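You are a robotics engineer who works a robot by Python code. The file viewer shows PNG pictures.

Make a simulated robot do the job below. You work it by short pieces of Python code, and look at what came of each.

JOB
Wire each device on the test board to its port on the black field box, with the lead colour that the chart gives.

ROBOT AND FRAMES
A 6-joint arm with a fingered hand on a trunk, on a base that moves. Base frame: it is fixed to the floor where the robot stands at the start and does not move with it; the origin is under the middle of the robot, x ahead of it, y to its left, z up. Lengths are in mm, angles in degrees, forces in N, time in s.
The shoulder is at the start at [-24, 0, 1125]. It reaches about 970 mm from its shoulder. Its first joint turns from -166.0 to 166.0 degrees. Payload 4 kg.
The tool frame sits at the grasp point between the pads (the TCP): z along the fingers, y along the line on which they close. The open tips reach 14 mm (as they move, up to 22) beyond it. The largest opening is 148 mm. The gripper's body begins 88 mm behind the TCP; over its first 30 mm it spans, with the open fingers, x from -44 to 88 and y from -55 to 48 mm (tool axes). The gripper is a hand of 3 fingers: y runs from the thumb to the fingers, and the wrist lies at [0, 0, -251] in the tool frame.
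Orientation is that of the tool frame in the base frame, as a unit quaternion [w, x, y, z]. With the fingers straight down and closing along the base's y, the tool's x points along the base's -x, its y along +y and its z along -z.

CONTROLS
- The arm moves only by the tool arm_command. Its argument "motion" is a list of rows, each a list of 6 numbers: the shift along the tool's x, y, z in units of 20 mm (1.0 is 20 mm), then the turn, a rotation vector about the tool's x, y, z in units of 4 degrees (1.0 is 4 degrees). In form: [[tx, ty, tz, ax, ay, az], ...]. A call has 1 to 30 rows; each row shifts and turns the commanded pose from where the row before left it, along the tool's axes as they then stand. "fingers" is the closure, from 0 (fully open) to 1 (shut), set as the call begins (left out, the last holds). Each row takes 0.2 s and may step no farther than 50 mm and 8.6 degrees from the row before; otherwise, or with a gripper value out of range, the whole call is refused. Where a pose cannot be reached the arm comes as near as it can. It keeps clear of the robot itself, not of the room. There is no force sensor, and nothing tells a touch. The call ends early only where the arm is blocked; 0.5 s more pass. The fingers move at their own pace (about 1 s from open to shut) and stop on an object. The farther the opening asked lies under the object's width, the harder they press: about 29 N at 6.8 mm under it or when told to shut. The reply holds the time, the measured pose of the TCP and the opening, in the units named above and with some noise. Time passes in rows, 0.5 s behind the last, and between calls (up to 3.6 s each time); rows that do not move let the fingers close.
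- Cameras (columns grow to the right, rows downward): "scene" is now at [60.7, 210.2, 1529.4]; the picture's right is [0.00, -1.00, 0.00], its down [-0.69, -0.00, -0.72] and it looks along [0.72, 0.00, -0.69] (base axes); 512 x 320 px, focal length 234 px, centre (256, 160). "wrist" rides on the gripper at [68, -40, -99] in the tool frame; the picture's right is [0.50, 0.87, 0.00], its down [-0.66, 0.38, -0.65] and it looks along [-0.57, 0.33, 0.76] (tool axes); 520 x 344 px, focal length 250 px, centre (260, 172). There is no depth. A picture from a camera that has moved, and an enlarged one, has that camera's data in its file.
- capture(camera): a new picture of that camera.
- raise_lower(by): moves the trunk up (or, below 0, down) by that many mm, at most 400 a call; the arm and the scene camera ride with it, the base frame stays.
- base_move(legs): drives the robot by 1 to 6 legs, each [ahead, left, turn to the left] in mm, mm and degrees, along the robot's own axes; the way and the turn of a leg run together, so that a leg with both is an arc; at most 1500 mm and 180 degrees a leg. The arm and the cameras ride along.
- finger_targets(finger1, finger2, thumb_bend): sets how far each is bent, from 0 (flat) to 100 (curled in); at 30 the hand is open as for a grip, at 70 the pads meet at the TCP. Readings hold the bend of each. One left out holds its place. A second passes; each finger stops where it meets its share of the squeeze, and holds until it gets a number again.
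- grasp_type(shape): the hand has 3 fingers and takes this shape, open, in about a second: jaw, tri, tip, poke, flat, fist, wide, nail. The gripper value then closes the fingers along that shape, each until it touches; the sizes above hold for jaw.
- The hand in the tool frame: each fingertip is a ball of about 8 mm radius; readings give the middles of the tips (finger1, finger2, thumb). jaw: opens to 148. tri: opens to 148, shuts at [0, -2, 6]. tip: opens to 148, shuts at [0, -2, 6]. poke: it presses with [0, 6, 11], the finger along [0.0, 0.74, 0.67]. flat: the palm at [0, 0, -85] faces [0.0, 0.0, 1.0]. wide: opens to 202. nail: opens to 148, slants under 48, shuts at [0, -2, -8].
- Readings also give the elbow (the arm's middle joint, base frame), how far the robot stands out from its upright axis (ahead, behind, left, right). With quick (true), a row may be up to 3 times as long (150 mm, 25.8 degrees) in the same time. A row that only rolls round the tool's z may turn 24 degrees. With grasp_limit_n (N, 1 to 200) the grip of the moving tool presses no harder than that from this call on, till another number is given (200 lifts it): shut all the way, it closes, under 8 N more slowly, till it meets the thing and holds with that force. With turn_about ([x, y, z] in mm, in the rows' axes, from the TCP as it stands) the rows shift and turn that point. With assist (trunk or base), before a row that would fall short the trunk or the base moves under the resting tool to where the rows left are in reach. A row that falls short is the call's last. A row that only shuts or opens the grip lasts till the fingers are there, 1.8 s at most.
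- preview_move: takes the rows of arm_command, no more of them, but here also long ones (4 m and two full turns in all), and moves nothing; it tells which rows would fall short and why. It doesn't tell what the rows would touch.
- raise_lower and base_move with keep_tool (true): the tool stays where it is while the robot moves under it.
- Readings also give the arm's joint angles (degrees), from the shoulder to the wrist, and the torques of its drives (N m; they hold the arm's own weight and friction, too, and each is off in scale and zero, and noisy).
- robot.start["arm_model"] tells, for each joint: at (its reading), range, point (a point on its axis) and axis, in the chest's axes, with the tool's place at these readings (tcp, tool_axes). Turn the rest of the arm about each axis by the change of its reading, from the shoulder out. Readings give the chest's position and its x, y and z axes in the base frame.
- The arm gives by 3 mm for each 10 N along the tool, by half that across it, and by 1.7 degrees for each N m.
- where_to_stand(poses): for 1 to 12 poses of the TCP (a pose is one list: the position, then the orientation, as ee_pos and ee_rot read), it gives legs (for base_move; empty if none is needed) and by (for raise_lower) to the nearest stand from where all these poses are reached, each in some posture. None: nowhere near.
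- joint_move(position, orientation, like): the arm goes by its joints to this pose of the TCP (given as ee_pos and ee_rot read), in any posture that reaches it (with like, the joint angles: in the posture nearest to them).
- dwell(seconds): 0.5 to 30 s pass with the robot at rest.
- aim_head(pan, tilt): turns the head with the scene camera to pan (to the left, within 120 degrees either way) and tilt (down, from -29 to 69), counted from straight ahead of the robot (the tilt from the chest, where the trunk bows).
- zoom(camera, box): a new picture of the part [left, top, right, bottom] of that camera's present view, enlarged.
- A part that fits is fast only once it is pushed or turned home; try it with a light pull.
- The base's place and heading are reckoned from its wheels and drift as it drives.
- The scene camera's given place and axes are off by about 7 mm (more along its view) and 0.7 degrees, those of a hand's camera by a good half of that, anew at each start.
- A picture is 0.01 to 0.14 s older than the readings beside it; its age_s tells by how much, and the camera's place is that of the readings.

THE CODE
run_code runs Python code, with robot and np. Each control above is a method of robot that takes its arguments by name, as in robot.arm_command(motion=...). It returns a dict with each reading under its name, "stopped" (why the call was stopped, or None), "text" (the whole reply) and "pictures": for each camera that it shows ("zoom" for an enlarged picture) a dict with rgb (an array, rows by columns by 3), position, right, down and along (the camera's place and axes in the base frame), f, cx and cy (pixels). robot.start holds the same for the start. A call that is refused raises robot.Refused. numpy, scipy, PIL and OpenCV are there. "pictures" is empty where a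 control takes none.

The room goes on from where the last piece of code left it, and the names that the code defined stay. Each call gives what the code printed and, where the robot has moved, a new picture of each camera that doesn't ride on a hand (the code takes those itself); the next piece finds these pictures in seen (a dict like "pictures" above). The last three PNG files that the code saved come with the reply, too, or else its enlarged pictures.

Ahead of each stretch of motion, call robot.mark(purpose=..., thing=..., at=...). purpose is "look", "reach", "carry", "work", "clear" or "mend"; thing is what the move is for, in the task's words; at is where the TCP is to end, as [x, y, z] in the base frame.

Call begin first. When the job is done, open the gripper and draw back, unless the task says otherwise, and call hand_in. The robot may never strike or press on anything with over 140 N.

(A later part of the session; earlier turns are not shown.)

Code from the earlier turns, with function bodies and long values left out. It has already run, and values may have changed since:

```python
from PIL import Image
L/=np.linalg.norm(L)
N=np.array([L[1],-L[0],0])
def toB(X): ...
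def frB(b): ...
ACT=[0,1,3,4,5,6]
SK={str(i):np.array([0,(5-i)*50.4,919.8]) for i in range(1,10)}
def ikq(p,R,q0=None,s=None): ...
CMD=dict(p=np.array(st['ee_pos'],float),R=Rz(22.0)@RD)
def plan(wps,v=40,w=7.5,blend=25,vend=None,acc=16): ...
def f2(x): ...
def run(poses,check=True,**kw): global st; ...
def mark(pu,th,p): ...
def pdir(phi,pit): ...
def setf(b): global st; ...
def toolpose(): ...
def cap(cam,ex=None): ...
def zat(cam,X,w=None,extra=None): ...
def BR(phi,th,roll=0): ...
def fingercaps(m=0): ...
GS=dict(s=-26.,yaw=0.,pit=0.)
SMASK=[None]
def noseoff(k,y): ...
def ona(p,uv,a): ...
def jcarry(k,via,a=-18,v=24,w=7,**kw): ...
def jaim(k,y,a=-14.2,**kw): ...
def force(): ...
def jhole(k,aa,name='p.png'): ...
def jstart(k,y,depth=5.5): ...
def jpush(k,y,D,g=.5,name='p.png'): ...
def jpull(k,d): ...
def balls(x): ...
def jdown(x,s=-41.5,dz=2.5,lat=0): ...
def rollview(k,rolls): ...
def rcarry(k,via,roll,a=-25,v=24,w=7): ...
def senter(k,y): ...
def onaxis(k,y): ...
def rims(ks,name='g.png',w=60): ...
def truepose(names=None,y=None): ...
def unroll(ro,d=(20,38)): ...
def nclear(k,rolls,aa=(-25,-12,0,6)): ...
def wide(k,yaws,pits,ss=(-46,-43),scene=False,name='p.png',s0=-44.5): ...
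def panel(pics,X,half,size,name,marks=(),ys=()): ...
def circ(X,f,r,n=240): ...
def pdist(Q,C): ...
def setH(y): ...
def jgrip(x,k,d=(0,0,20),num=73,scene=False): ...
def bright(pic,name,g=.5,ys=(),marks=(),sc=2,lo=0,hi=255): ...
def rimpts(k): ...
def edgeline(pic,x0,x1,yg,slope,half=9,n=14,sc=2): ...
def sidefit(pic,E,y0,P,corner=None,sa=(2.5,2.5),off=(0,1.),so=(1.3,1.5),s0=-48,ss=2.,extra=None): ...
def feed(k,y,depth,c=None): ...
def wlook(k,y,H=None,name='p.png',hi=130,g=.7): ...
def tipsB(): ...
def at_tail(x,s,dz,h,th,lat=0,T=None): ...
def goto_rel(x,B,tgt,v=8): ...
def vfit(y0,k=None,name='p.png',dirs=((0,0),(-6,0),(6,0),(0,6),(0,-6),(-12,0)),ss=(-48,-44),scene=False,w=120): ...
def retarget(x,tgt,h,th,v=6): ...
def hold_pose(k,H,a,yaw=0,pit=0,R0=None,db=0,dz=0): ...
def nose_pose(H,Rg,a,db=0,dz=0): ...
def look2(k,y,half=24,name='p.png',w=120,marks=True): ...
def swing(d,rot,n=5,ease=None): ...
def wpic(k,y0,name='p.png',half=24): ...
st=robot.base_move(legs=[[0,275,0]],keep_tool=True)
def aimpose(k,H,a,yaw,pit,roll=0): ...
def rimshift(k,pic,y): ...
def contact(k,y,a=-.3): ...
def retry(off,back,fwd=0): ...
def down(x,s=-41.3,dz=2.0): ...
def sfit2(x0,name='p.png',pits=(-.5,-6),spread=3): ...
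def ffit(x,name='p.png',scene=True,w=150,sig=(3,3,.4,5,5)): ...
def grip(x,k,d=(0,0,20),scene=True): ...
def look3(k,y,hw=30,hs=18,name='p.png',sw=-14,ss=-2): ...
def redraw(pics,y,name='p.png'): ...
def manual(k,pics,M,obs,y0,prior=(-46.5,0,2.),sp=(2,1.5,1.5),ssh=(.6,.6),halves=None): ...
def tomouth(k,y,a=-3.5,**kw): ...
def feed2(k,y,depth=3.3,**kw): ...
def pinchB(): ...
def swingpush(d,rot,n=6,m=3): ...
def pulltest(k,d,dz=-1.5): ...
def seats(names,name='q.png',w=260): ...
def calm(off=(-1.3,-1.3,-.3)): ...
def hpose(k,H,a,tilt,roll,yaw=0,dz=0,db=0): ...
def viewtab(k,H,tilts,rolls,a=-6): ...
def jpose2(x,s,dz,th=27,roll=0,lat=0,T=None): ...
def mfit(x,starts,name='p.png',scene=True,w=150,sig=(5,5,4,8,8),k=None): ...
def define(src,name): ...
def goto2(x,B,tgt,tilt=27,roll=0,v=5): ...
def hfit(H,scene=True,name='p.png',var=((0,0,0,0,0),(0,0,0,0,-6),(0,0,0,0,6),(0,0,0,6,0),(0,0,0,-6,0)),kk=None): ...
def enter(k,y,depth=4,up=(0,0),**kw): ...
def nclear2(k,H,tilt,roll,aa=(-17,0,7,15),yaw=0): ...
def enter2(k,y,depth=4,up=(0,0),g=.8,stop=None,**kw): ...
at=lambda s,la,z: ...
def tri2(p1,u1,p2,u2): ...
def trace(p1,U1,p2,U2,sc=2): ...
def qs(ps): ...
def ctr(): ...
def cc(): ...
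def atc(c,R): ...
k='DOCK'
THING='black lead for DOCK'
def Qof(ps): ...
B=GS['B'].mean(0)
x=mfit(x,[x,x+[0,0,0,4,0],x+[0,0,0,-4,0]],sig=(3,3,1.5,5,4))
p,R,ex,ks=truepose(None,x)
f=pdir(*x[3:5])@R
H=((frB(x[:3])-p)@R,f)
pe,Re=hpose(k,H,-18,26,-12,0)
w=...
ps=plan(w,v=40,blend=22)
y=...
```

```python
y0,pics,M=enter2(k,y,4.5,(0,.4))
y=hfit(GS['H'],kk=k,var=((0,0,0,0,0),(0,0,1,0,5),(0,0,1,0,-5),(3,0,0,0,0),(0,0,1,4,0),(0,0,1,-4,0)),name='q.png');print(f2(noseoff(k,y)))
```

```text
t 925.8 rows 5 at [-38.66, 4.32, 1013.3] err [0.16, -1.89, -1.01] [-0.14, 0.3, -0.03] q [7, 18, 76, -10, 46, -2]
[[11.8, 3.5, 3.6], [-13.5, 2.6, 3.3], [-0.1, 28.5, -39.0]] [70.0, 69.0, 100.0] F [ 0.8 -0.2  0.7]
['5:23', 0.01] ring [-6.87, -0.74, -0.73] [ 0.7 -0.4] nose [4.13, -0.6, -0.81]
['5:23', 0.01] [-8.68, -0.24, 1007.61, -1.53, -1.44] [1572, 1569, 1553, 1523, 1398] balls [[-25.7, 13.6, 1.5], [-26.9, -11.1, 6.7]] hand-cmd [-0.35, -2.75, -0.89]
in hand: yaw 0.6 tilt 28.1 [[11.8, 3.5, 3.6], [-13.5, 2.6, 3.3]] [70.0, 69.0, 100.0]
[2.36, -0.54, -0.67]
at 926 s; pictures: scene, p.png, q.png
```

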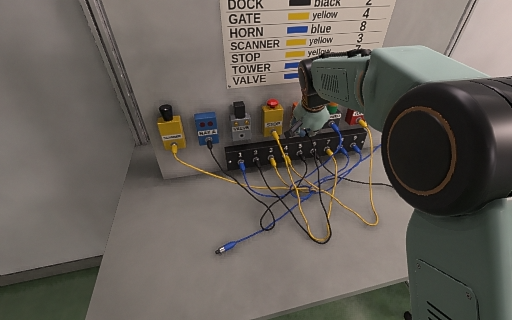

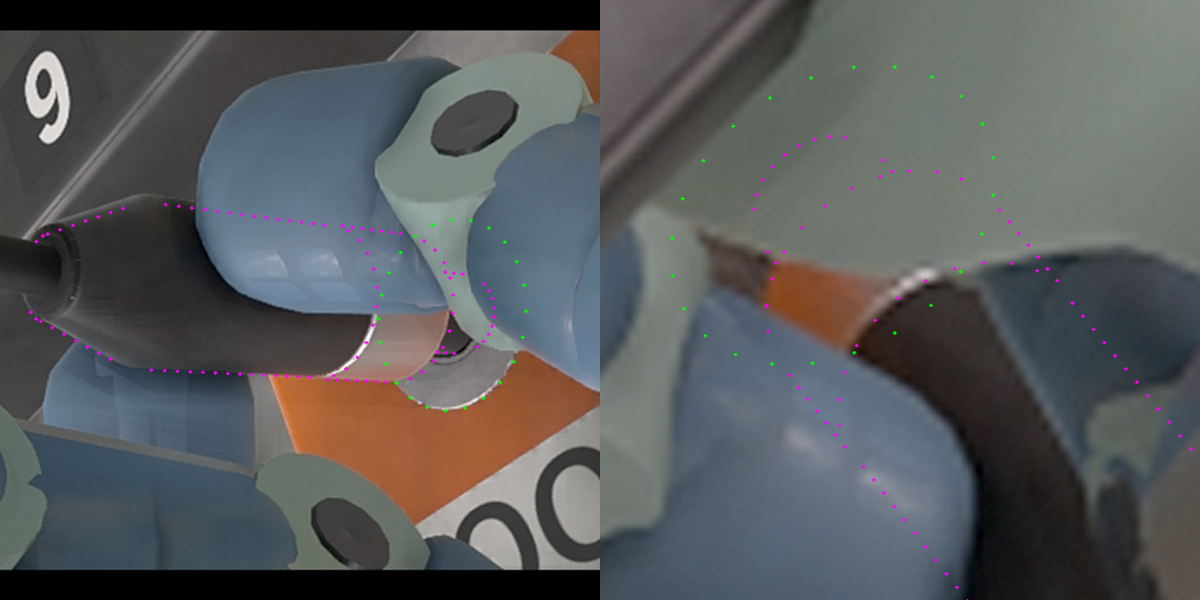

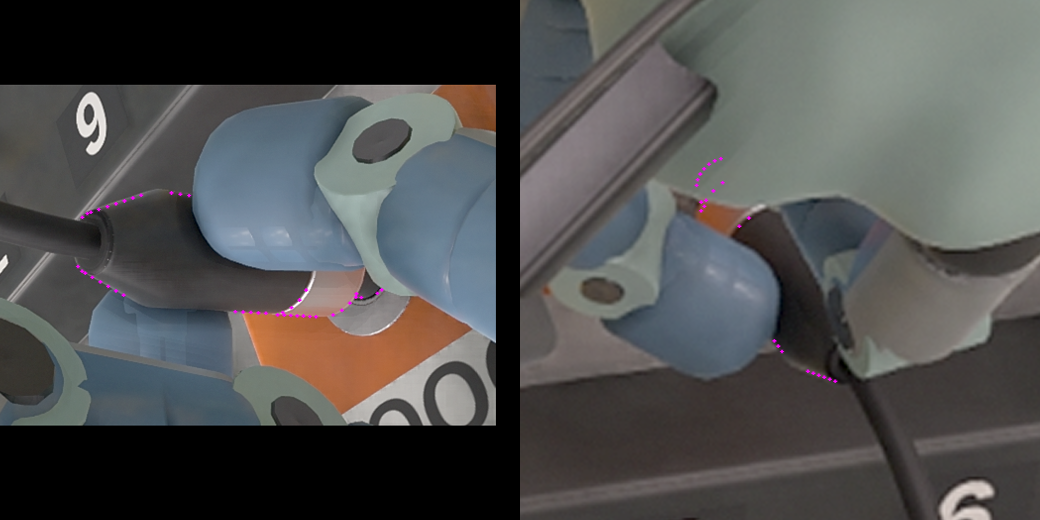

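```python
mark('work',THING,CMD['p']+12*N)
swingpush((11,.6,.3),(0,0,0),n=4,m=2)
y=hfit(GS['H'],kk=k,var=((0,0,0,0,0),(2,0,1,0,0),(4,0,1,0,0),(6,0,1,0,0),(4,0,2,0,3)),name='q.png');print(f2(noseoff(k,y)))
pics,M=look3(k,y)
```

```text
t 927.0 rows 4 at [-30.95, 5.0, 1013.2] err [-2.87, -1.18, -0.67] [-0.22, 0.36, -0.2] q [6, 20, 74, -11, 48, -2]
[[11.4, -0.4, 2.3], [-12.6, -0.9, 1.7], [-0.1, 28.5, -39.0]] [71.0, 70.0, 100.0] F [ 6.4 -0.3  0.4]
['5:22', 0.0] [-4.95, 0.79, 1007.8, -3.24, -1.56] [1653, 1640, 1623, 1608, 1122] balls [[-25.7, 13.2, 1.4], [-26.0, -10.2, 6.7]] hand-cmd [-3.09, -1.62, -0.58]
in hand: yaw -0.9 tilt 28.5 [[11.4, -0.4, 2.3], [-12.6, -0.9, 1.7]] [71.0, 70.0, 100.0]
[6.07, 0.16, -0.5]
['5:22', 0.0] ring [-4.91, 0.79, -0.2] [-3.2 -1.6] nose [6.07, 0.16, -0.5]
at 927 s; pictures: scene, q.png, p.png
```

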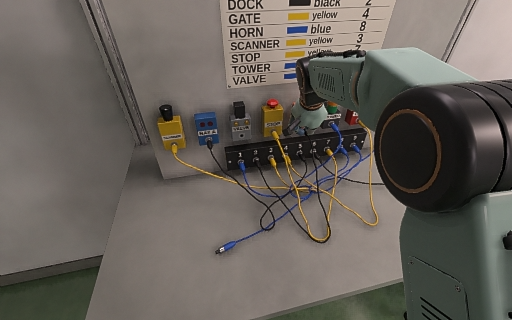

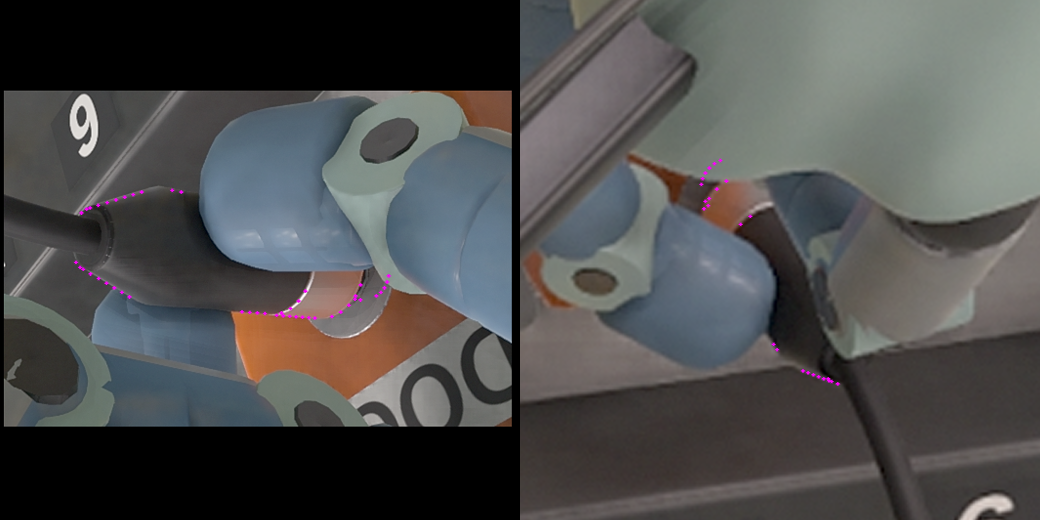

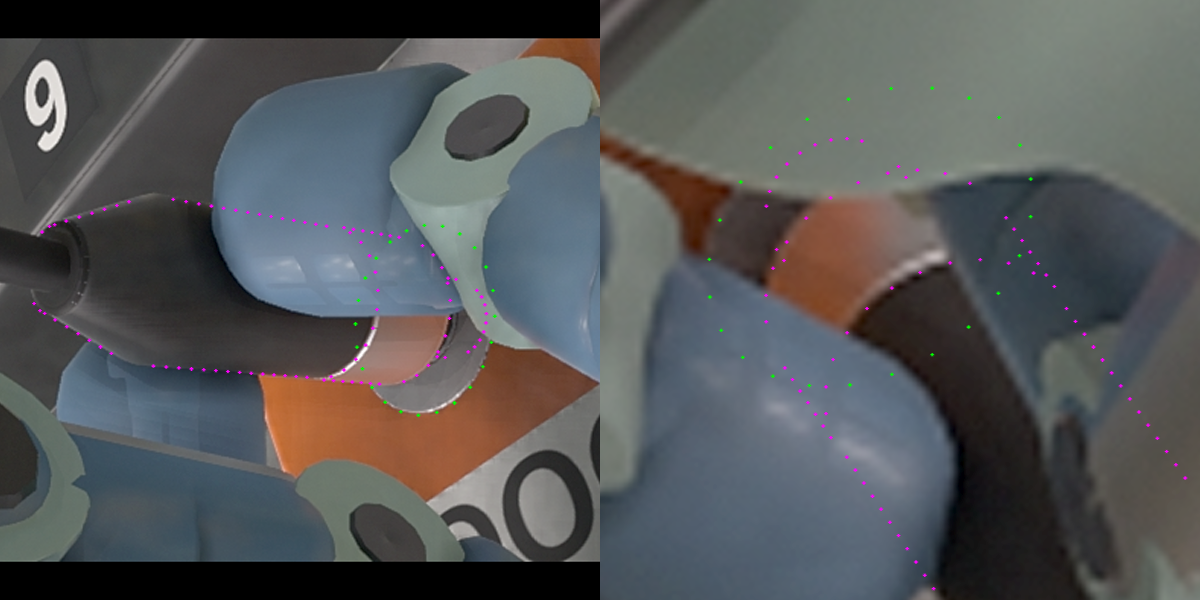

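```python
swingpush((8,-1.2,-1.0),(0,0,0),n=3,m=2)
y=hfit(GS['H'],kk=k,var=((0,0,0,0,0),(2,0,1,0,0),(4,0,1,0,0),(6,0,1,0,0),(4,0,2,0,3),(8,0,3,0,0)),name='q.png');print(f2(noseoff(k,y)))
pics,M=look3(k,y)
```

```text
t 928.2 rows 3 at [-24.17, 3.9, 1013.6] err [-4.35, -1.02, -0.21] [-0.3, 0.26, -0.17] q [6, 21, 72, -10, 48, -2]
[[11.4, -1.0, 0.9], [-12.8, -3.1, 1.2], [0.3, 28.2, -40.2]] [71.0, 71.0, 100.0] F [ 8.8 -0.3  0.2]
['5:21', 0.0] [-4.19, 0.92, 1007.18, -1.81, 4.4] [1938, 1936, 1936, 1931, 1684] balls [[-20.3, 13.5, 4.5], [-21.8, -10.4, 8.6]] hand-cmd [-4.49, -1.0, -0.31]
in hand: yaw -0.8 tilt 22.4 [[11.4, -1.0, 0.9], [-12.8, -3.1, 1.2]] [71.0, 71.0, 100.0]
[6.82, 0.57, 0.02]
['5:21', 0.0] ring [-4.14, 0.92, -0.82] [-1.8  4.4] nose [6.82, 0.57, 0.02]
at 928 s; pictures: scene, q.png, p.png
```

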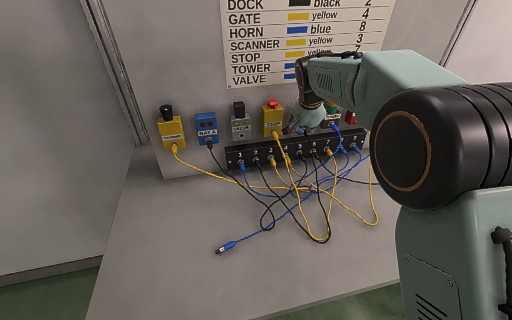

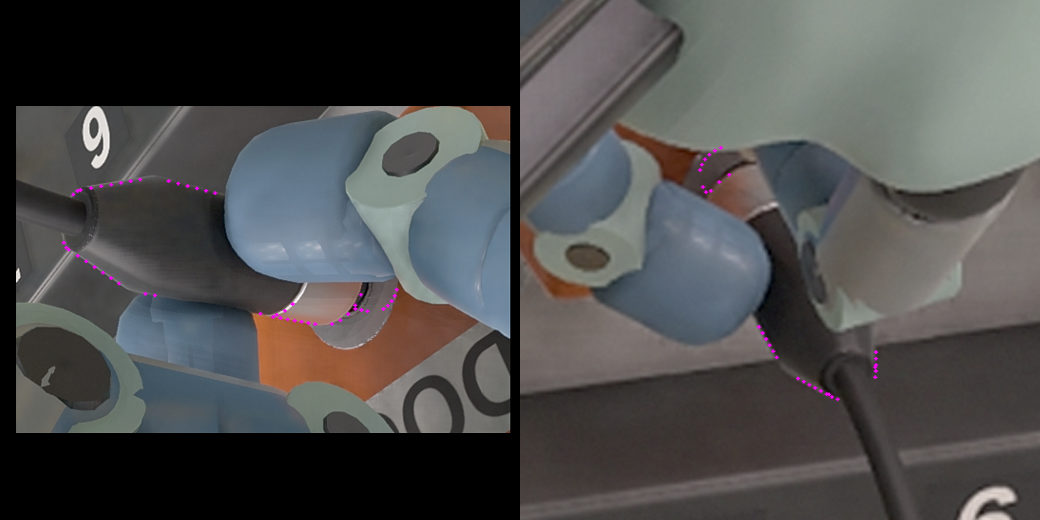

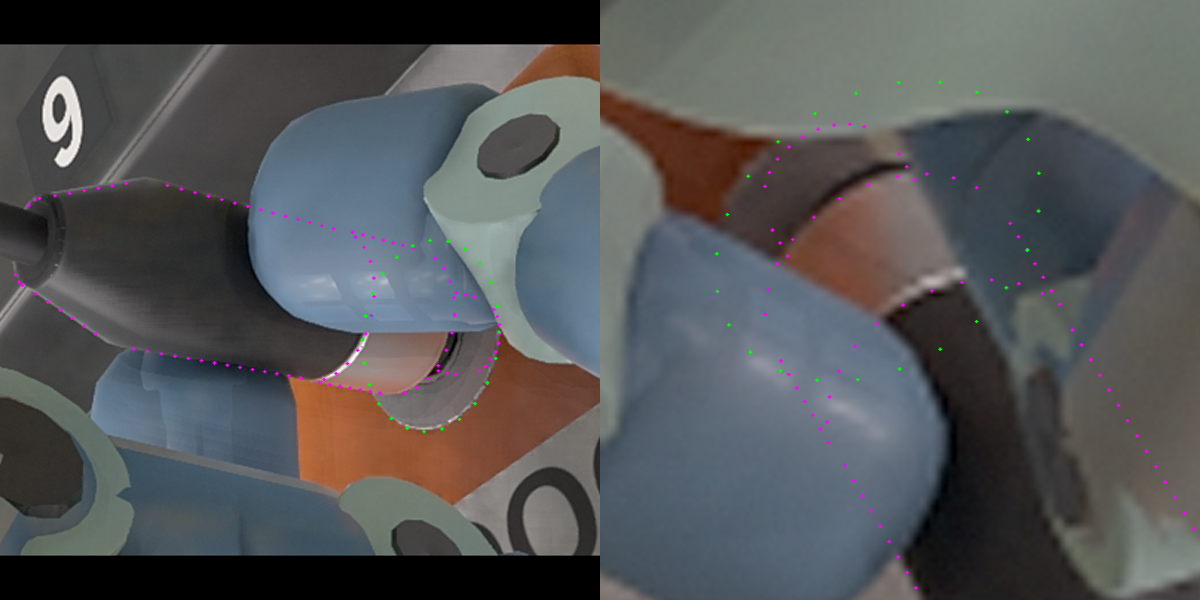

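```python
mark('work',THING,CMD['p']-12*N)
run(plan([(CMD['p']-4.5*N,CMD['R'])],v=5));print(force())
setf([64,64,None]);print(force())
SMASK[0]=k
y=mfit(y,[y,np.r_[SK[k]+[-4.3,0,0],0,0],np.r_[SK[k]+[-4.3,0,-.4],0,3],np.r_[SK[k]+[-5.5,0,-.4],0,5]],sig=(2,1,1,4,4),w=130)
SMASK[0]=None
print(f2(y[:3]-SK[k]),pinchB())
```

```text
t 928.9 rows 1 at [-25.4, 3.53, 1012.7] err [-1.14, -1.45, -0.69] [-0.19, 0.24, -0.13] q [6, 21, 72, -10, 48, -2]
[2.9 0.1 0.4]
bend [64.0, 64.0, 100.0] tips [[18.2, 8.5, 3.8], [-19.1, 7.7, 3.8], [0.3, 27.3, -41.8]] 
[-0.9  0.2  0.9]
['5:22', '6:22', 0.05] [-4.35, 0.56, 1007.24, -1.83, 4.27] [3577, 3572, 3525, 3496] balls [[-10.7, 20.6, 3.0], [-10.8, -15.9, 10.6]] hand-cmd [-0.18, -1.26, -1.18]
[-4.31, 0.56, -0.75] [-15.5   3.2   5.2]
at 930 s; pictures: scene, p.png
```

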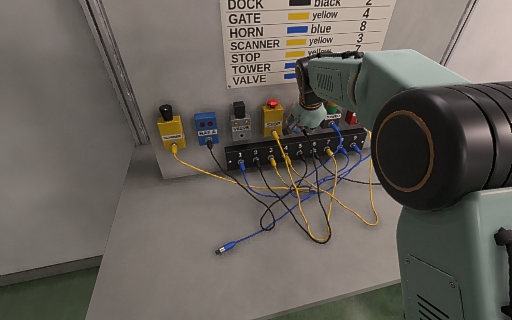

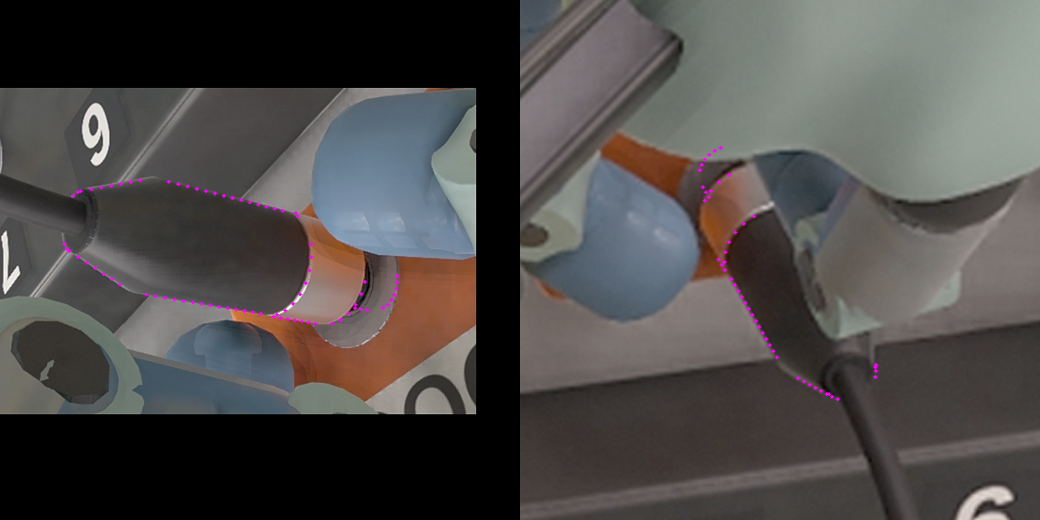

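```python
B=GS['B'].mean(0);GS['tq']=np.array(st['joint torques'])
goto2(y,B,(-28,0,.4),tilt=26,roll=-12,v=8)
SMASK[0]=k
y=mfit(y,[y],sig=(1,1,1,3,3),w=130)
SMASK[0]=None
print(GS['B'].mean(0))
```

```text
t 931.0 rows 3 at [-41.03, 3.23, 1004.7] err [0.69, -0.52, -1.5] [0.01, -0.09, -0.37] q [7, 19, 77, -11, 46, -1]
F [-0.4 -0.   0.2] [[17.0, 9.8, 5.6], [-17.1, 9.4, 6.4], [0.9, 29.5, -37.8]] [64.0, 64.0, 100.0]
['5:22', 0.0] [-4.49, 0.25, 1006.82, -2.5, 3.58] [2466] balls [[-25.4, 16.9, -4.3], [-24.8, -16.6, 1.9]] hand-cmd [0.39, -1.2, -1.32]
[-25.1   0.2  -1.2]
at 931 s; pictures: scene, p.png
```

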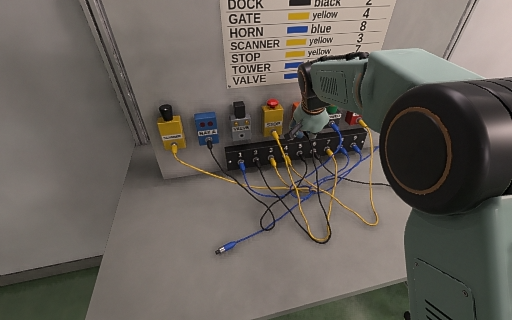

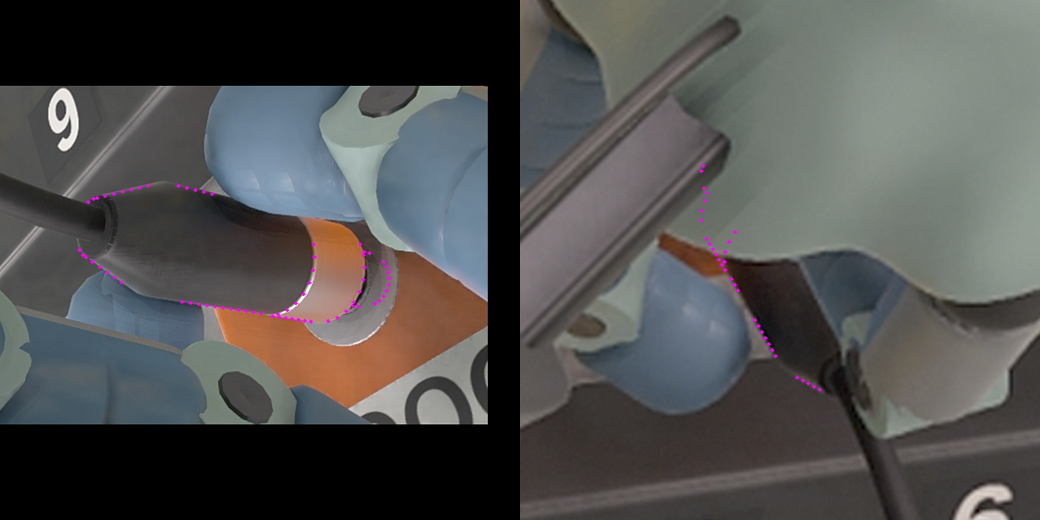

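```python
B=GS['B'].mean(0)
goto2(y,B,(-27.5,0,.5),tilt=26,roll=-12,v=5)
setf([66.5,66.5,None]);print(force())
SMASK[0]=k
y=mfit(y,[y],sig=(1,1,1,3,3),w=130)
SMASK[0]=None
print(GS['B'].mean(0))
```

```text
t 931.6 rows 1 at [-43.65, 1.8, 1006.1] err [0.67, -1.53, -1.65] [-0.07, -0.05, -0.12] q [7, 18, 77, -11, 46, -1]
F [ 0.3 -0.3 -0.6] [[17.0, 9.8, 5.6], [-17.1, 9.4, 6.4], [0.9, 29.5, -37.8]] [64.0, 64.0, 100.0]
bend [66.0, 65.0, 100.0] tips [[13.6, 8.1, 6.0], [-13.6, 8.5, 7.7], [0.9, 29.5, -37.8]] 
[ 0.3 -0.3 -0.9]
['5:23', 0.01] [-4.23, -0.61, 1006.47, -0.78, 2.82] [1524] balls [[-28.9, 13.9, -3.4], [-28.5, -13.0, 0.9]] hand-cmd [0.29, -2.26, -1.79]
[-28.7   0.5  -1.2]
at 933 s; pictures: scene, p.png
```

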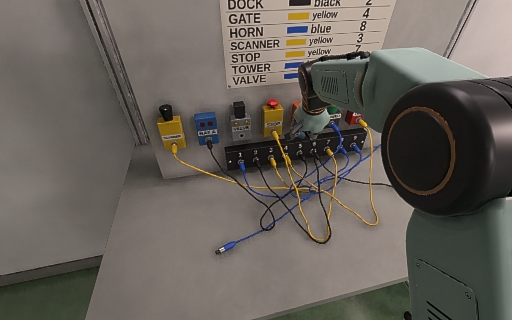

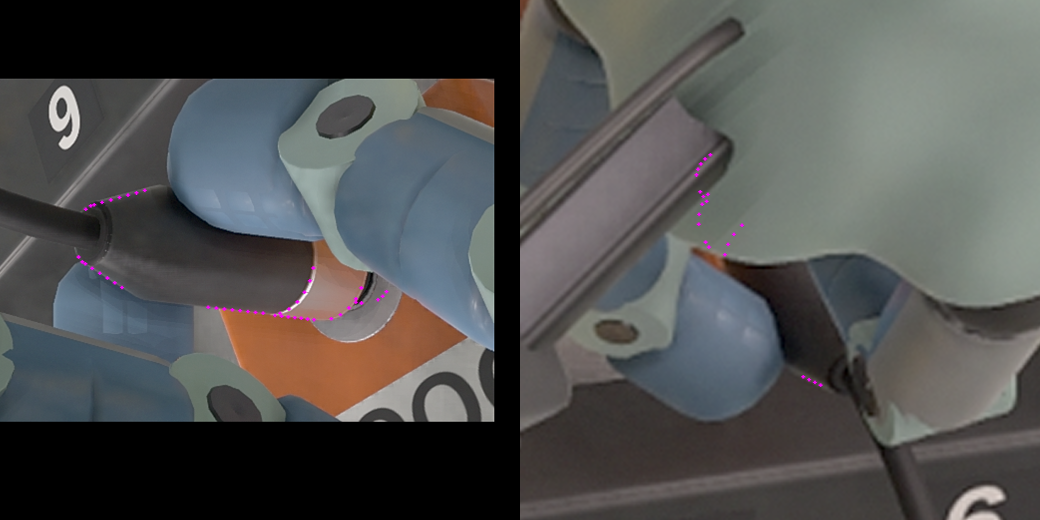

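```python
mark('work',THING,CMD['p']+22*N)
run(plan([(CMD['p']+3.5*N+[0,0,.9],CMD['R'])],v=5))
setf([100,100,None]);print(force())
swingpush((10,.3,.8),(0,0,0),n=4,m=3)
SMASK[0]=k
y=mfit(y,[y,np.r_[SK[k]+[-4.3,0,0],0,0],np.r_[SK[k]+[-2.3,0,0],0,0],np.r_[SK[k]+[-.3,0,0],0,0]],sig=(2,1,1,4,4),w=130)
SMASK[0]=None
print(f2(y[:3]-SK[k]),GS['B'].mean(0))
```

```text
t 933.5 rows 1 at [-39.77, 2.61, 1007.1] err [0.06, -0.93, -1.26] [-0.08, 0.01, -0.28] q [7, 19, 76, -11, 47, -1]
bend [68.0, 69.0, 100.0] tips [[13.1, 3.1, 4.9], [-11.8, 2.3, 3.7], [0.9, 29.5, -37.8]] 
[-3.3  0.2 -0.7]
t 935.4 rows 4 at [-32.86, 2.65, 1008.3] err [-2.52, -1.21, -1.16] [-0.02, 0.05, -0.22] q [6, 20, 74, -11, 48, -1]
[[13.2, -0.4, 3.3], [-12.3, -2.2, 3.8], [0.9, 29.5, -37.8]] [70.0, 70.0, 100.0] F [ 6.2 -0.1  0.3]
['5:23', 0.0] [-3.24, 0.14, 1007.05, -1.3, 2.34] [1835, 1833, 1821, 1820] balls [[-28.4, 13.9, -3.2], [-30.3, -11.2, 1.0]] hand-cmd [-2.77, -1.31, -1.27]
[-3.19, 0.13, -0.95] [-29.3   1.3  -1.1]
at 935 s; pictures: scene, p.png
```

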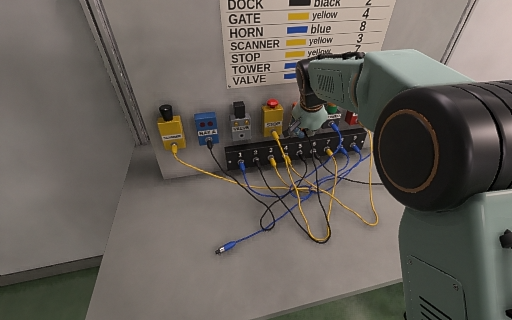

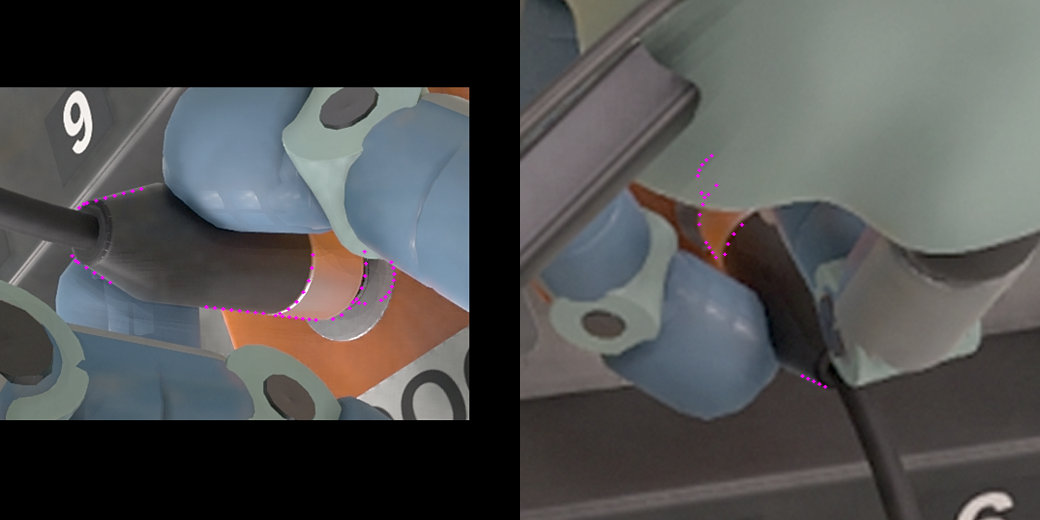

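```python
swingpush((9,0,1.2),(0,0,0),n=4,m=3)
SMASK[0]=k
y=mfit(y,[y,np.r_[SK[k]+[-4.3,0,0],0,0],np.r_[SK[k]+[-2.3,0,0],0,0],np.r_[SK[k]+[-.3,0,0],0,0]],sig=(2,1,1,4,4),w=130,name='q.png')
SMASK[0]=None
print(f2(y[:3]-SK[k]),GS['B'].mean(0))
_=look3(k,np.r_[SK[k]+[-.3,0,0],0,0])
```

```text
t 936.5 rows 4 at [-26.12, 1.99, 1007.9] err [-4.37, -1.95, -2.27] [-0.14, 0.32, -0.29] q [6, 22, 71, -11, 49, -1]
[[12.8, -3.7, 2.1], [-11.2, -4.0, 1.4], [-0.2, 28.4, -37.6]] [71.0, 71.0, 100.0] F [10.8 -0.1  2.4]
['5:23', '6:23', 0.02] [-3.13, 0.29, 1007.65, -2.06, -0.84] [2134, 2129, 2126, 2110] balls [[-25.3, 12.9, -5.1], [-26.2, -10.5, 0.4]] hand-cmd [-5.11, -1.6, -1.92]
[-3.08, 0.29, -0.35] [-25.8   1.2  -2.3]
['5:23', '6:23', 0.02] ring [-0.3, 0.0, 0.0] [0. 0.] nose [10.7, -0.0, 0.0]
at 936 s; pictures: scene, q.png, p.png
```

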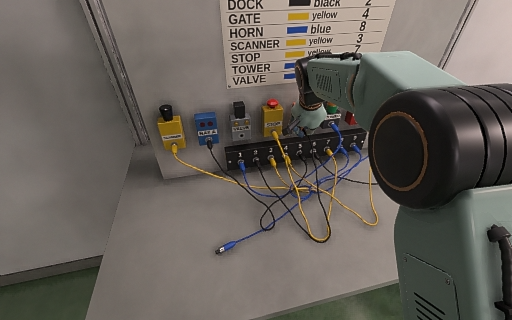

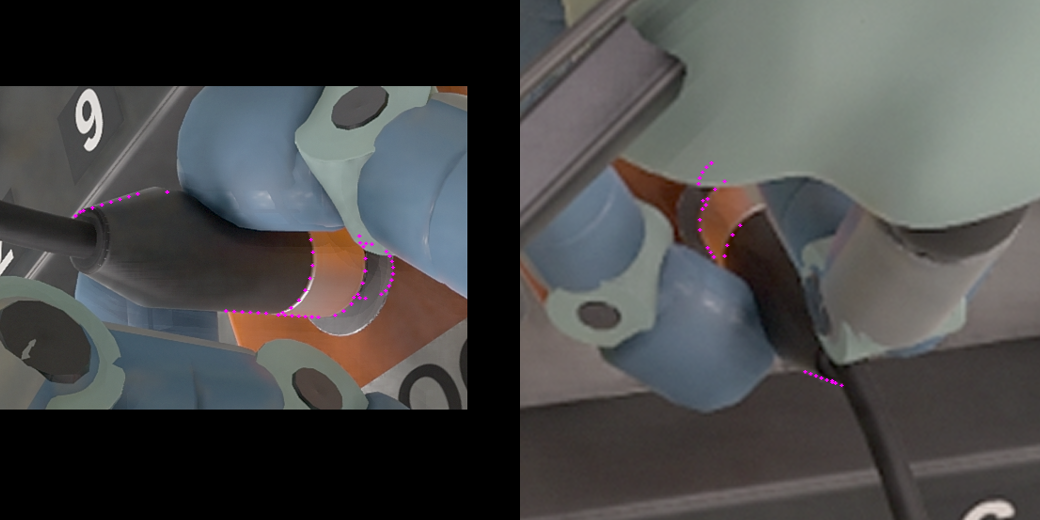

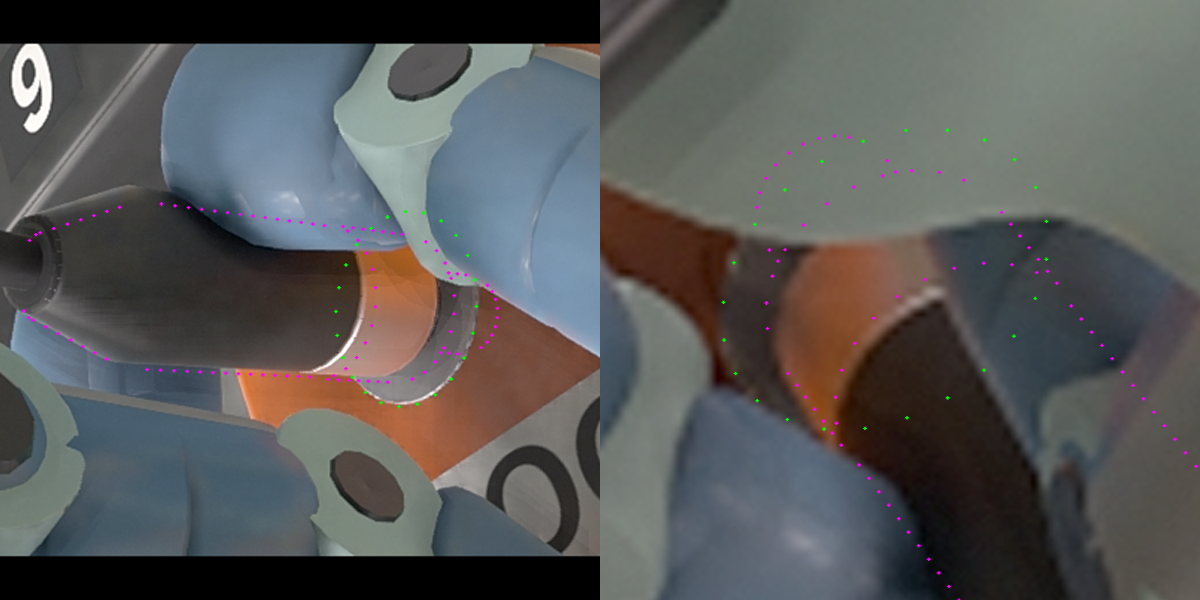

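```python
swingpush((5,-1.2,-.3),(0,0,0),n=3,m=2)
SMASK[0]=k
y=mfit(y,[y,np.r_[SK[k]+[-4.3,0,0],0,0],np.r_[SK[k]+[-2.3,0,0],0,0],np.r_[SK[k]+[-.3,0,0],0,0]],sig=(2,1,1,4,4),w=130,name='q.png')
SMASK[0]=None
print(f2(y[:3]-SK[k]),GS['B'].mean(0))
_=look3(k,np.r_[SK[k]+[-.3,0,0],0,0])
```

```text
t 937.5 rows 3 at [-25.01, 2.09, 1006.7] err [-6.9, -1.52, -4.76] [-0.07, -0.52, -0.07] q [7, 22, 71, -11, 48, -1]
[[11.6, -2.9, 1.1], [-11.7, -4.1, 1.6], [0.2, 26.5, -40.0]] [71.0, 72.0, 100.0] F [16.2  0.2  7.9]
['6:17', 0.0] [-3.16, 0.62, 1009.14, -1.18, -3.86] [1434, 1431, 1177, 1099] balls [[-20.5, 10.9, -8.8], [-22.2, -12.1, -5.0]] hand-cmd [-6.31, -1.61, -4.25]
[-3.11, 0.61, 1.15] [-21.3  -0.6  -6.9]
['6:17', 0.0] ring [-0.3, 0.0, 0.0] [0. 0.] nose [10.7, -0.0, 0.0]
at 938 s; pictures: scene, q.png, p.png
```

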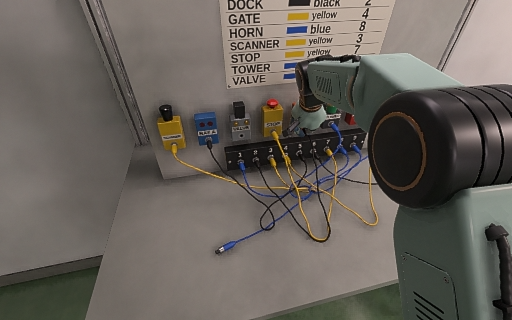

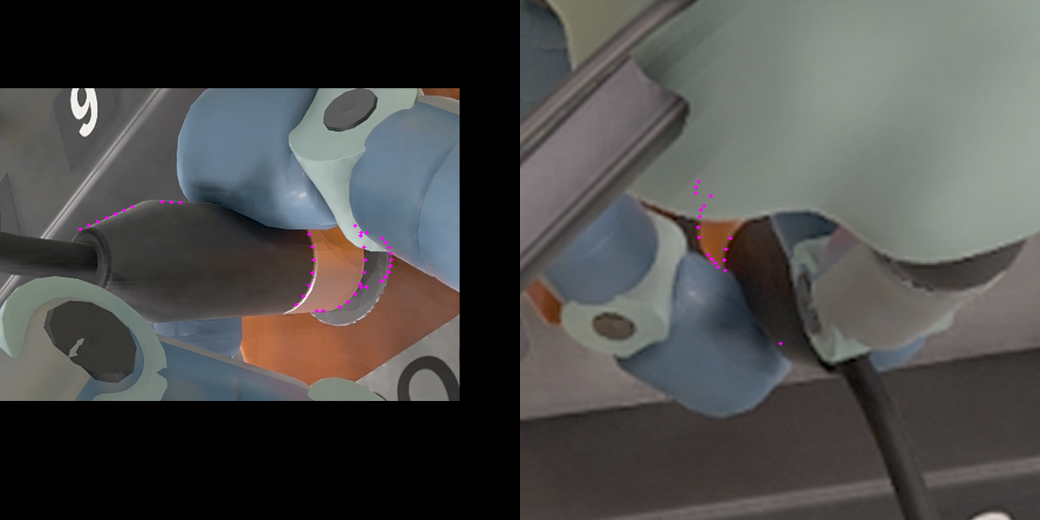

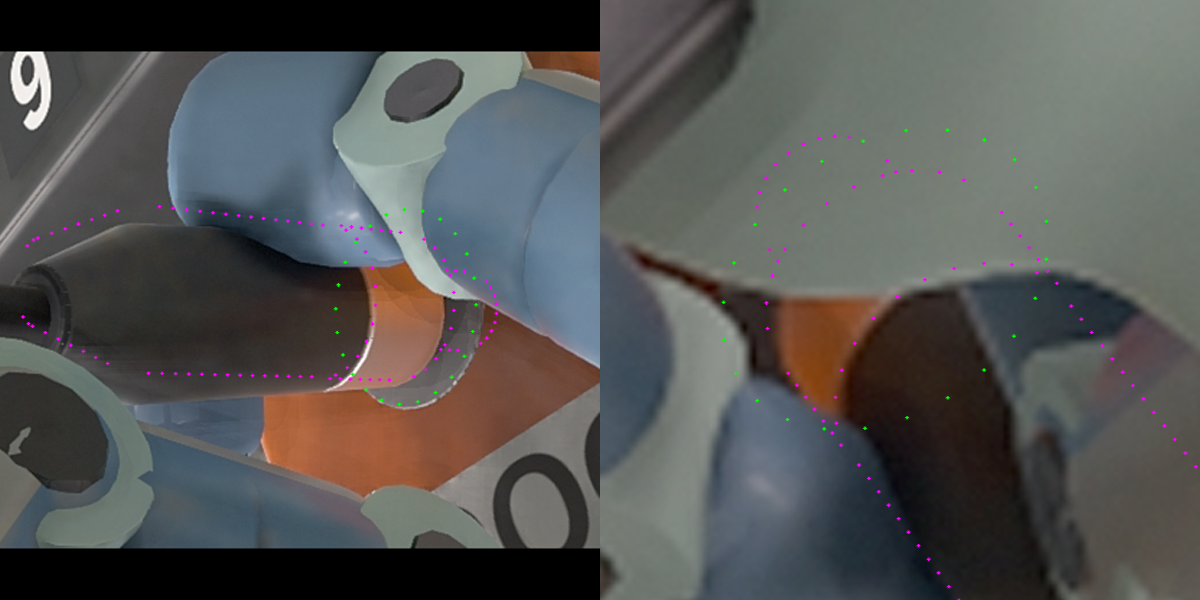

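```python
for c in fingercaps(0):
    print(f2(toB(c[0])-SK[k]),f2(toB(c[1])-SK[k]),c[2])
p,R,ex,ks=truepose()
W=zat('wrist',frB(SK[k]+[-5,0,15]),300,ex)
W0=cap('wrist')
Image.fromarray(np.hstack([np.array(Image.fromarray(np.asarray(W['rgb'])).resize((780,516))),np.array(Image.fromarray(np.asarray(W0['rgb'])).resize((780,516)))])).save('p.png')
```

```text
[-47.04, 48.93, 79.64] [-13.56, 54.45, 32.36] 13
[-13.56, 54.45, 32.36] [-18.56, 32.23, 2.53] 11.5
[-18.56, 32.23, 2.53] [-24.51, 12.04, -6.75] 10.8
[-49.66, -6.9, 91.57] [-17.81, -33.91, 51.03] 13
[-17.81, -33.91, 51.03] [-22.66, -25.49, 14.52] 11.5
[-22.66, -25.49, 14.52] [-26.43, -10.89, -2.85] 10.8
[-92.81, 18.48, 63.98] [-59.34, 6.91, 17.16] 13
[-59.34, 6.91, 17.16] [-24.85, 7.25, 26.33] 11.5
[-24.85, 7.25, 26.33] [-16.61, 10.94, 44.44] 10.8
at 938 s; pictures: p.png
```

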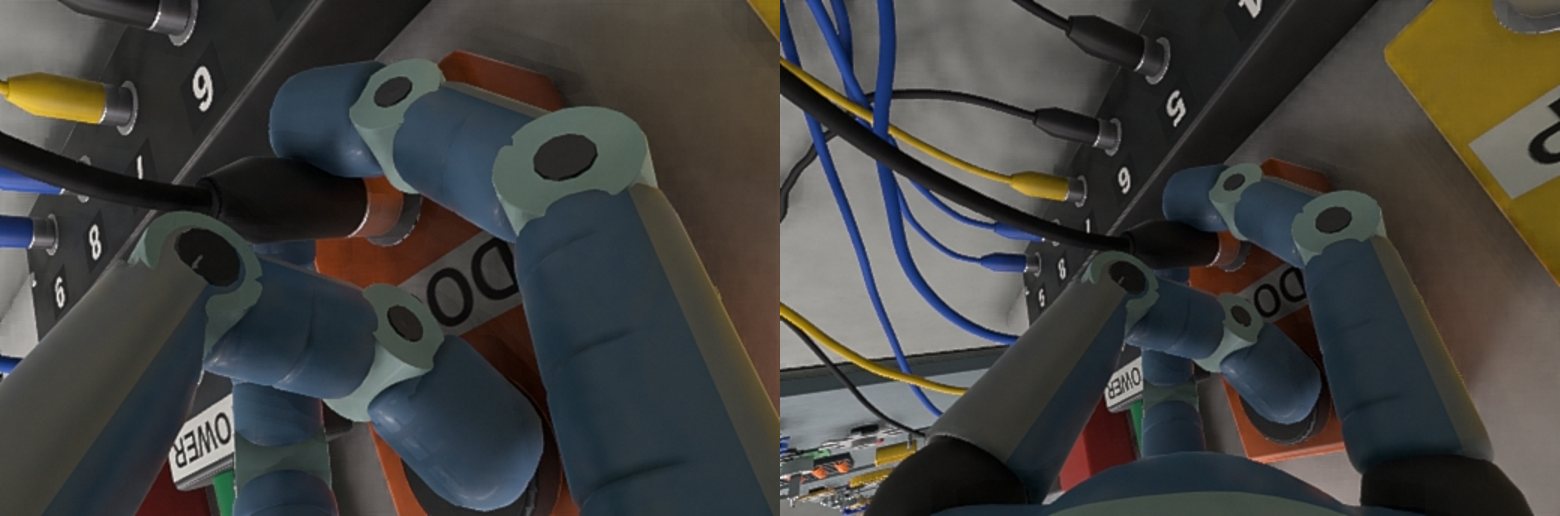

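```python
mark('mend',THING,CMD['p']-14*N)
run(plan([(CMD['p']-11*N+[0,0,-1.5],CMD['R'])],v=8));print(force(),st['fingertips'])
setf([64,64,None]);print(force())
SMASK[0]=k
y=mfit(y,[y,np.r_[SK[k]+[-4.3,0,0],0,0],np.r_[SK[k]+[-3.,0,0],0,2],np.r_[SK[k]+[-.3,0,0],0,0]],sig=(2,1,1,4,4),w=130,name='q.png')
SMASK[0]=None
print(f2(y[:3]-SK[k]),pinchB())
for c in fingercaps(0)[-1:]:
    print(f2(toB(c[0])-SK[k]),f2(toB(c[1])-SK[k]),c[2])
W0=cap('wrist');Image.fromarray(np.asarray(W0['rgb'])).resize((1040,688)).save('p.png')
```

```text
t 938.7 rows 2 at [-26.59, 0.03, 1003.7] err [1.12, -2.14, -5.56] [-0.09, 0.13, -0.19] q [7, 21, 73, -11, 48, -1]
[-2.7  2.3  7.2] [[9.1, 1.2, 1.6], [-8.3, -0.1, 1.8], [0.0, 29.9, -43.1]]
bend [64.0, 64.0, 100.0] tips [[16.2, 8.9, 5.4], [-16.4, 8.6, 4.6], [-0.2, 28.2, -41.0]] 
[ 0.1 -0.1 -0.1]
['5:23', '6:23', 0.03] [-5.02, 0.89, 1008.25, -1.04, -0.0] [2192, 2178, 2166, 2151] balls [[-11.8, 15.6, -4.4], [-13.3, -16.2, 3.0]] hand-cmd [-0.55, -1.11, -0.97]
[-4.97, 0.88, 0.26] [-17.5   0.8  -0.4]
[-28.53, 8.01, 28.27] [-19.06, 11.58, 48.0] 10.8
at 940 s; pictures: scene, q.png, p.png
```

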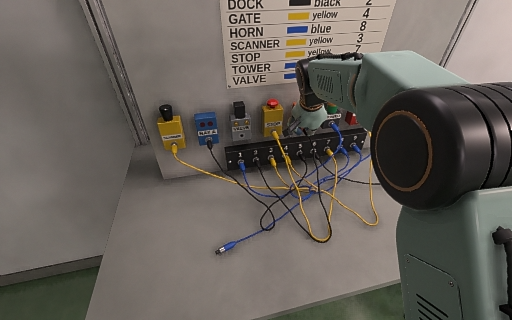

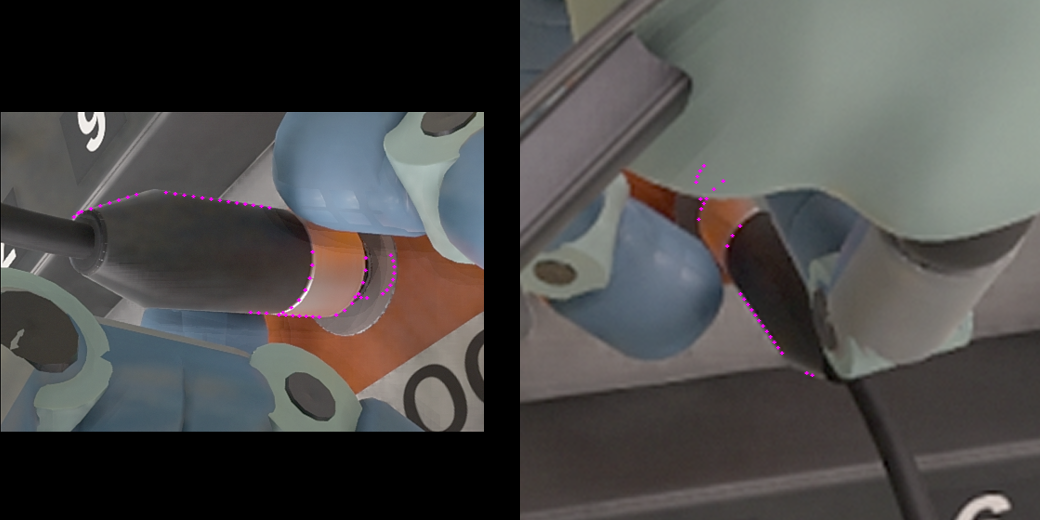

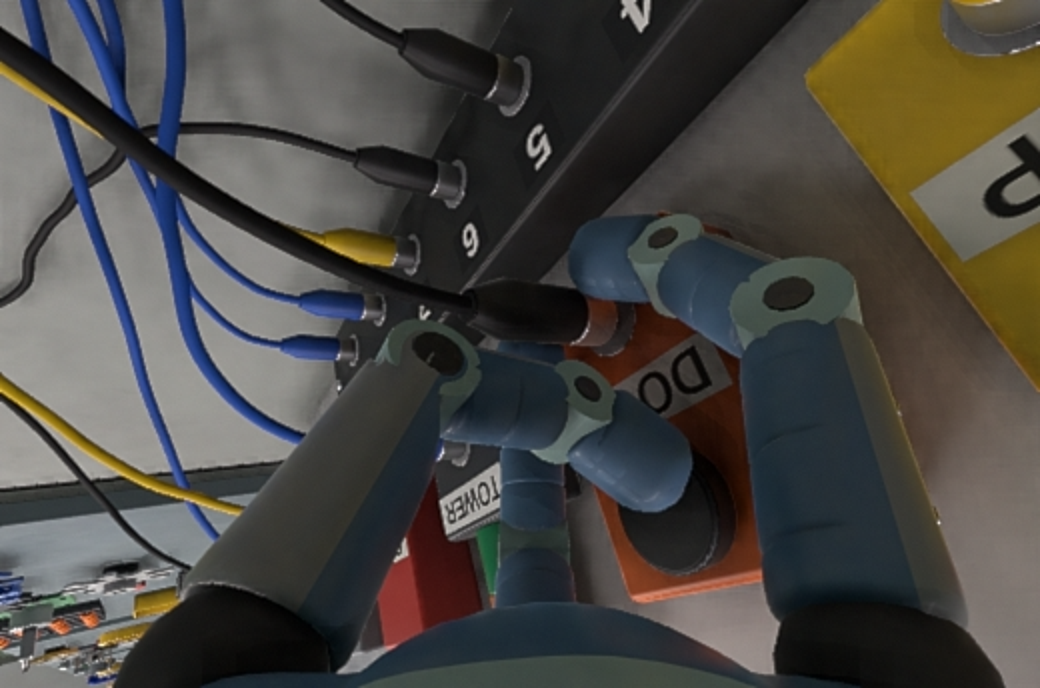

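```python
p,R=toolpose();CAPS=[((c[0]-p)@R,(c[1]-p)@R,c[2]) for c in fingercaps(0)]
for t in (26,32,36,40):
    Rg=BR(0,t,-12);T=np.array([0,-3.5,2]);pg=frB(SK[k]+[-27,0,0])-Rg@T
    print(t,[ (toB(pg+Rg@CAPS[i][1])-SK[k]).round().tolist() for i in (0,3,6,7,8)],ikq(pg,Rg,st['joint angles'])[0][ACT].round())
for t in (32,36):
    Rg=BR(0,t,0);f=N@Rg;He=(np.array([0,0,3.])+29*f,f);viewtab(k,He,(t,),(-18,-12,-6),a=7)
S=cap('scene');Z=zat('scene',frB(SK[k]+[0,0,40]),80,None);Image.fromarray(np.asarray(Z['rgb'])).save('p.png')
```

```text
26 [[-16.0, 60.0, 40.0], [-16.0, -39.0, 61.0], [-61.0, 5.0, 23.0], [-27.0, 7.0, 32.0], [-17.0, 11.0, 51.0]] [ 7. 21. 72. -8. 48. -5.]
32 [[-21.0, 60.0, 41.0], [-21.0, -38.0, 62.0], [-63.0, 4.0, 19.0], [-30.0, 7.0, 32.0], [-23.0, 11.0, 52.0]] [ 8. 18. 80. -8. 38. -6.]
36 [[-25.0, 60.0, 41.0], [-25.0, -38.0, 62.0], [-65.0, 4.0, 17.0], [-32.0, 7.0, 31.0], [-27.0, 11.0, 52.0]] [ 8. 16. 84. -7. 31. -7.]
40 [[-29.0, 60.0, 41.0], [-29.0, -38.0, 62.0], [-66.0, 3.0, 14.0], [-35.0, 7.0, 31.0], [-30.0, 11.0, 52.0]] [ 9. 14. 89. -6. 24. -8.]
32 -18 [-11, -9, -6, -2] [5, 16, 83, -19, 36, 2] 0.0 front -14
32 -12 [-11, -6, -1, 0] [8, 16, 82, -8, 37, -6] 0.0 front -14
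32 -6 [-11, -9, -4, 2] [11, 17, 81, 4, 38, -13] 0.0 front -14
36 -18 [-13, -12, -11, -7] [6, 14, 88, -21, 30, 3] 0.0 front -15
36 -12 [-6, -11, -9, -2] [8, 14, 87, -7, 30, -7] 0.0 front -15
36 -6 [-3, -9, -11, -4] [11, 15, 86, 6, 32, -16] 0.0 front -15
at 940 s; pictures: p.png
```

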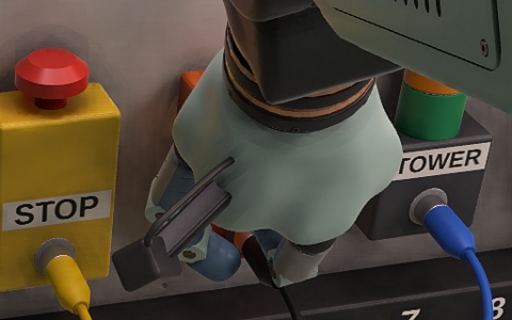

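```python
B=GS['B'].mean(0)
mark('mend',THING,CMD['p']-16*N)
goto2(y,B,(-27.5,0,1.5),tilt=34,roll=-12,v=8)
GS['tq']=np.array(st['joint torques'])
SMASK[0]=k
y=mfit(y,[y,y+[0,-.5,-.8,0,3]],sig=(1,.5,.5,3,3),w=130)
SMASK[0]=None
print(f2(y[:3]-SK[k]),GS['B'].mean(0),pinchB())
```

```text
t 941.2 rows 4 at [-43.19, 0.54, 1007.0] err [-0.83, -2.28, -2.84] [-0.02, 0.18, -0.46] q [8, 14, 86, -10, 33, -3]
F [ 2.4 -0.3 -2.1] [[16.2, 8.9, 5.4], [-17.7, 10.5, 6.6], [0.1, 28.4, -38.8]] [64.0, 64.0, 100.0]
['5:22', 0.0] [-3.82, -0.13, 1007.1, -1.83, -0.48] [1727, 1690] balls [[-28.6, 15.1, -3.0], [-26.4, -18.1, 4.0]] hand-cmd [-0.74, -2.44, -2.66]
[-3.77, -0.14, -0.9] [-27.5  -1.5   0.5] [-31.3  -0.7  -0.1]
at 941 s; pictures: scene, p.png
```

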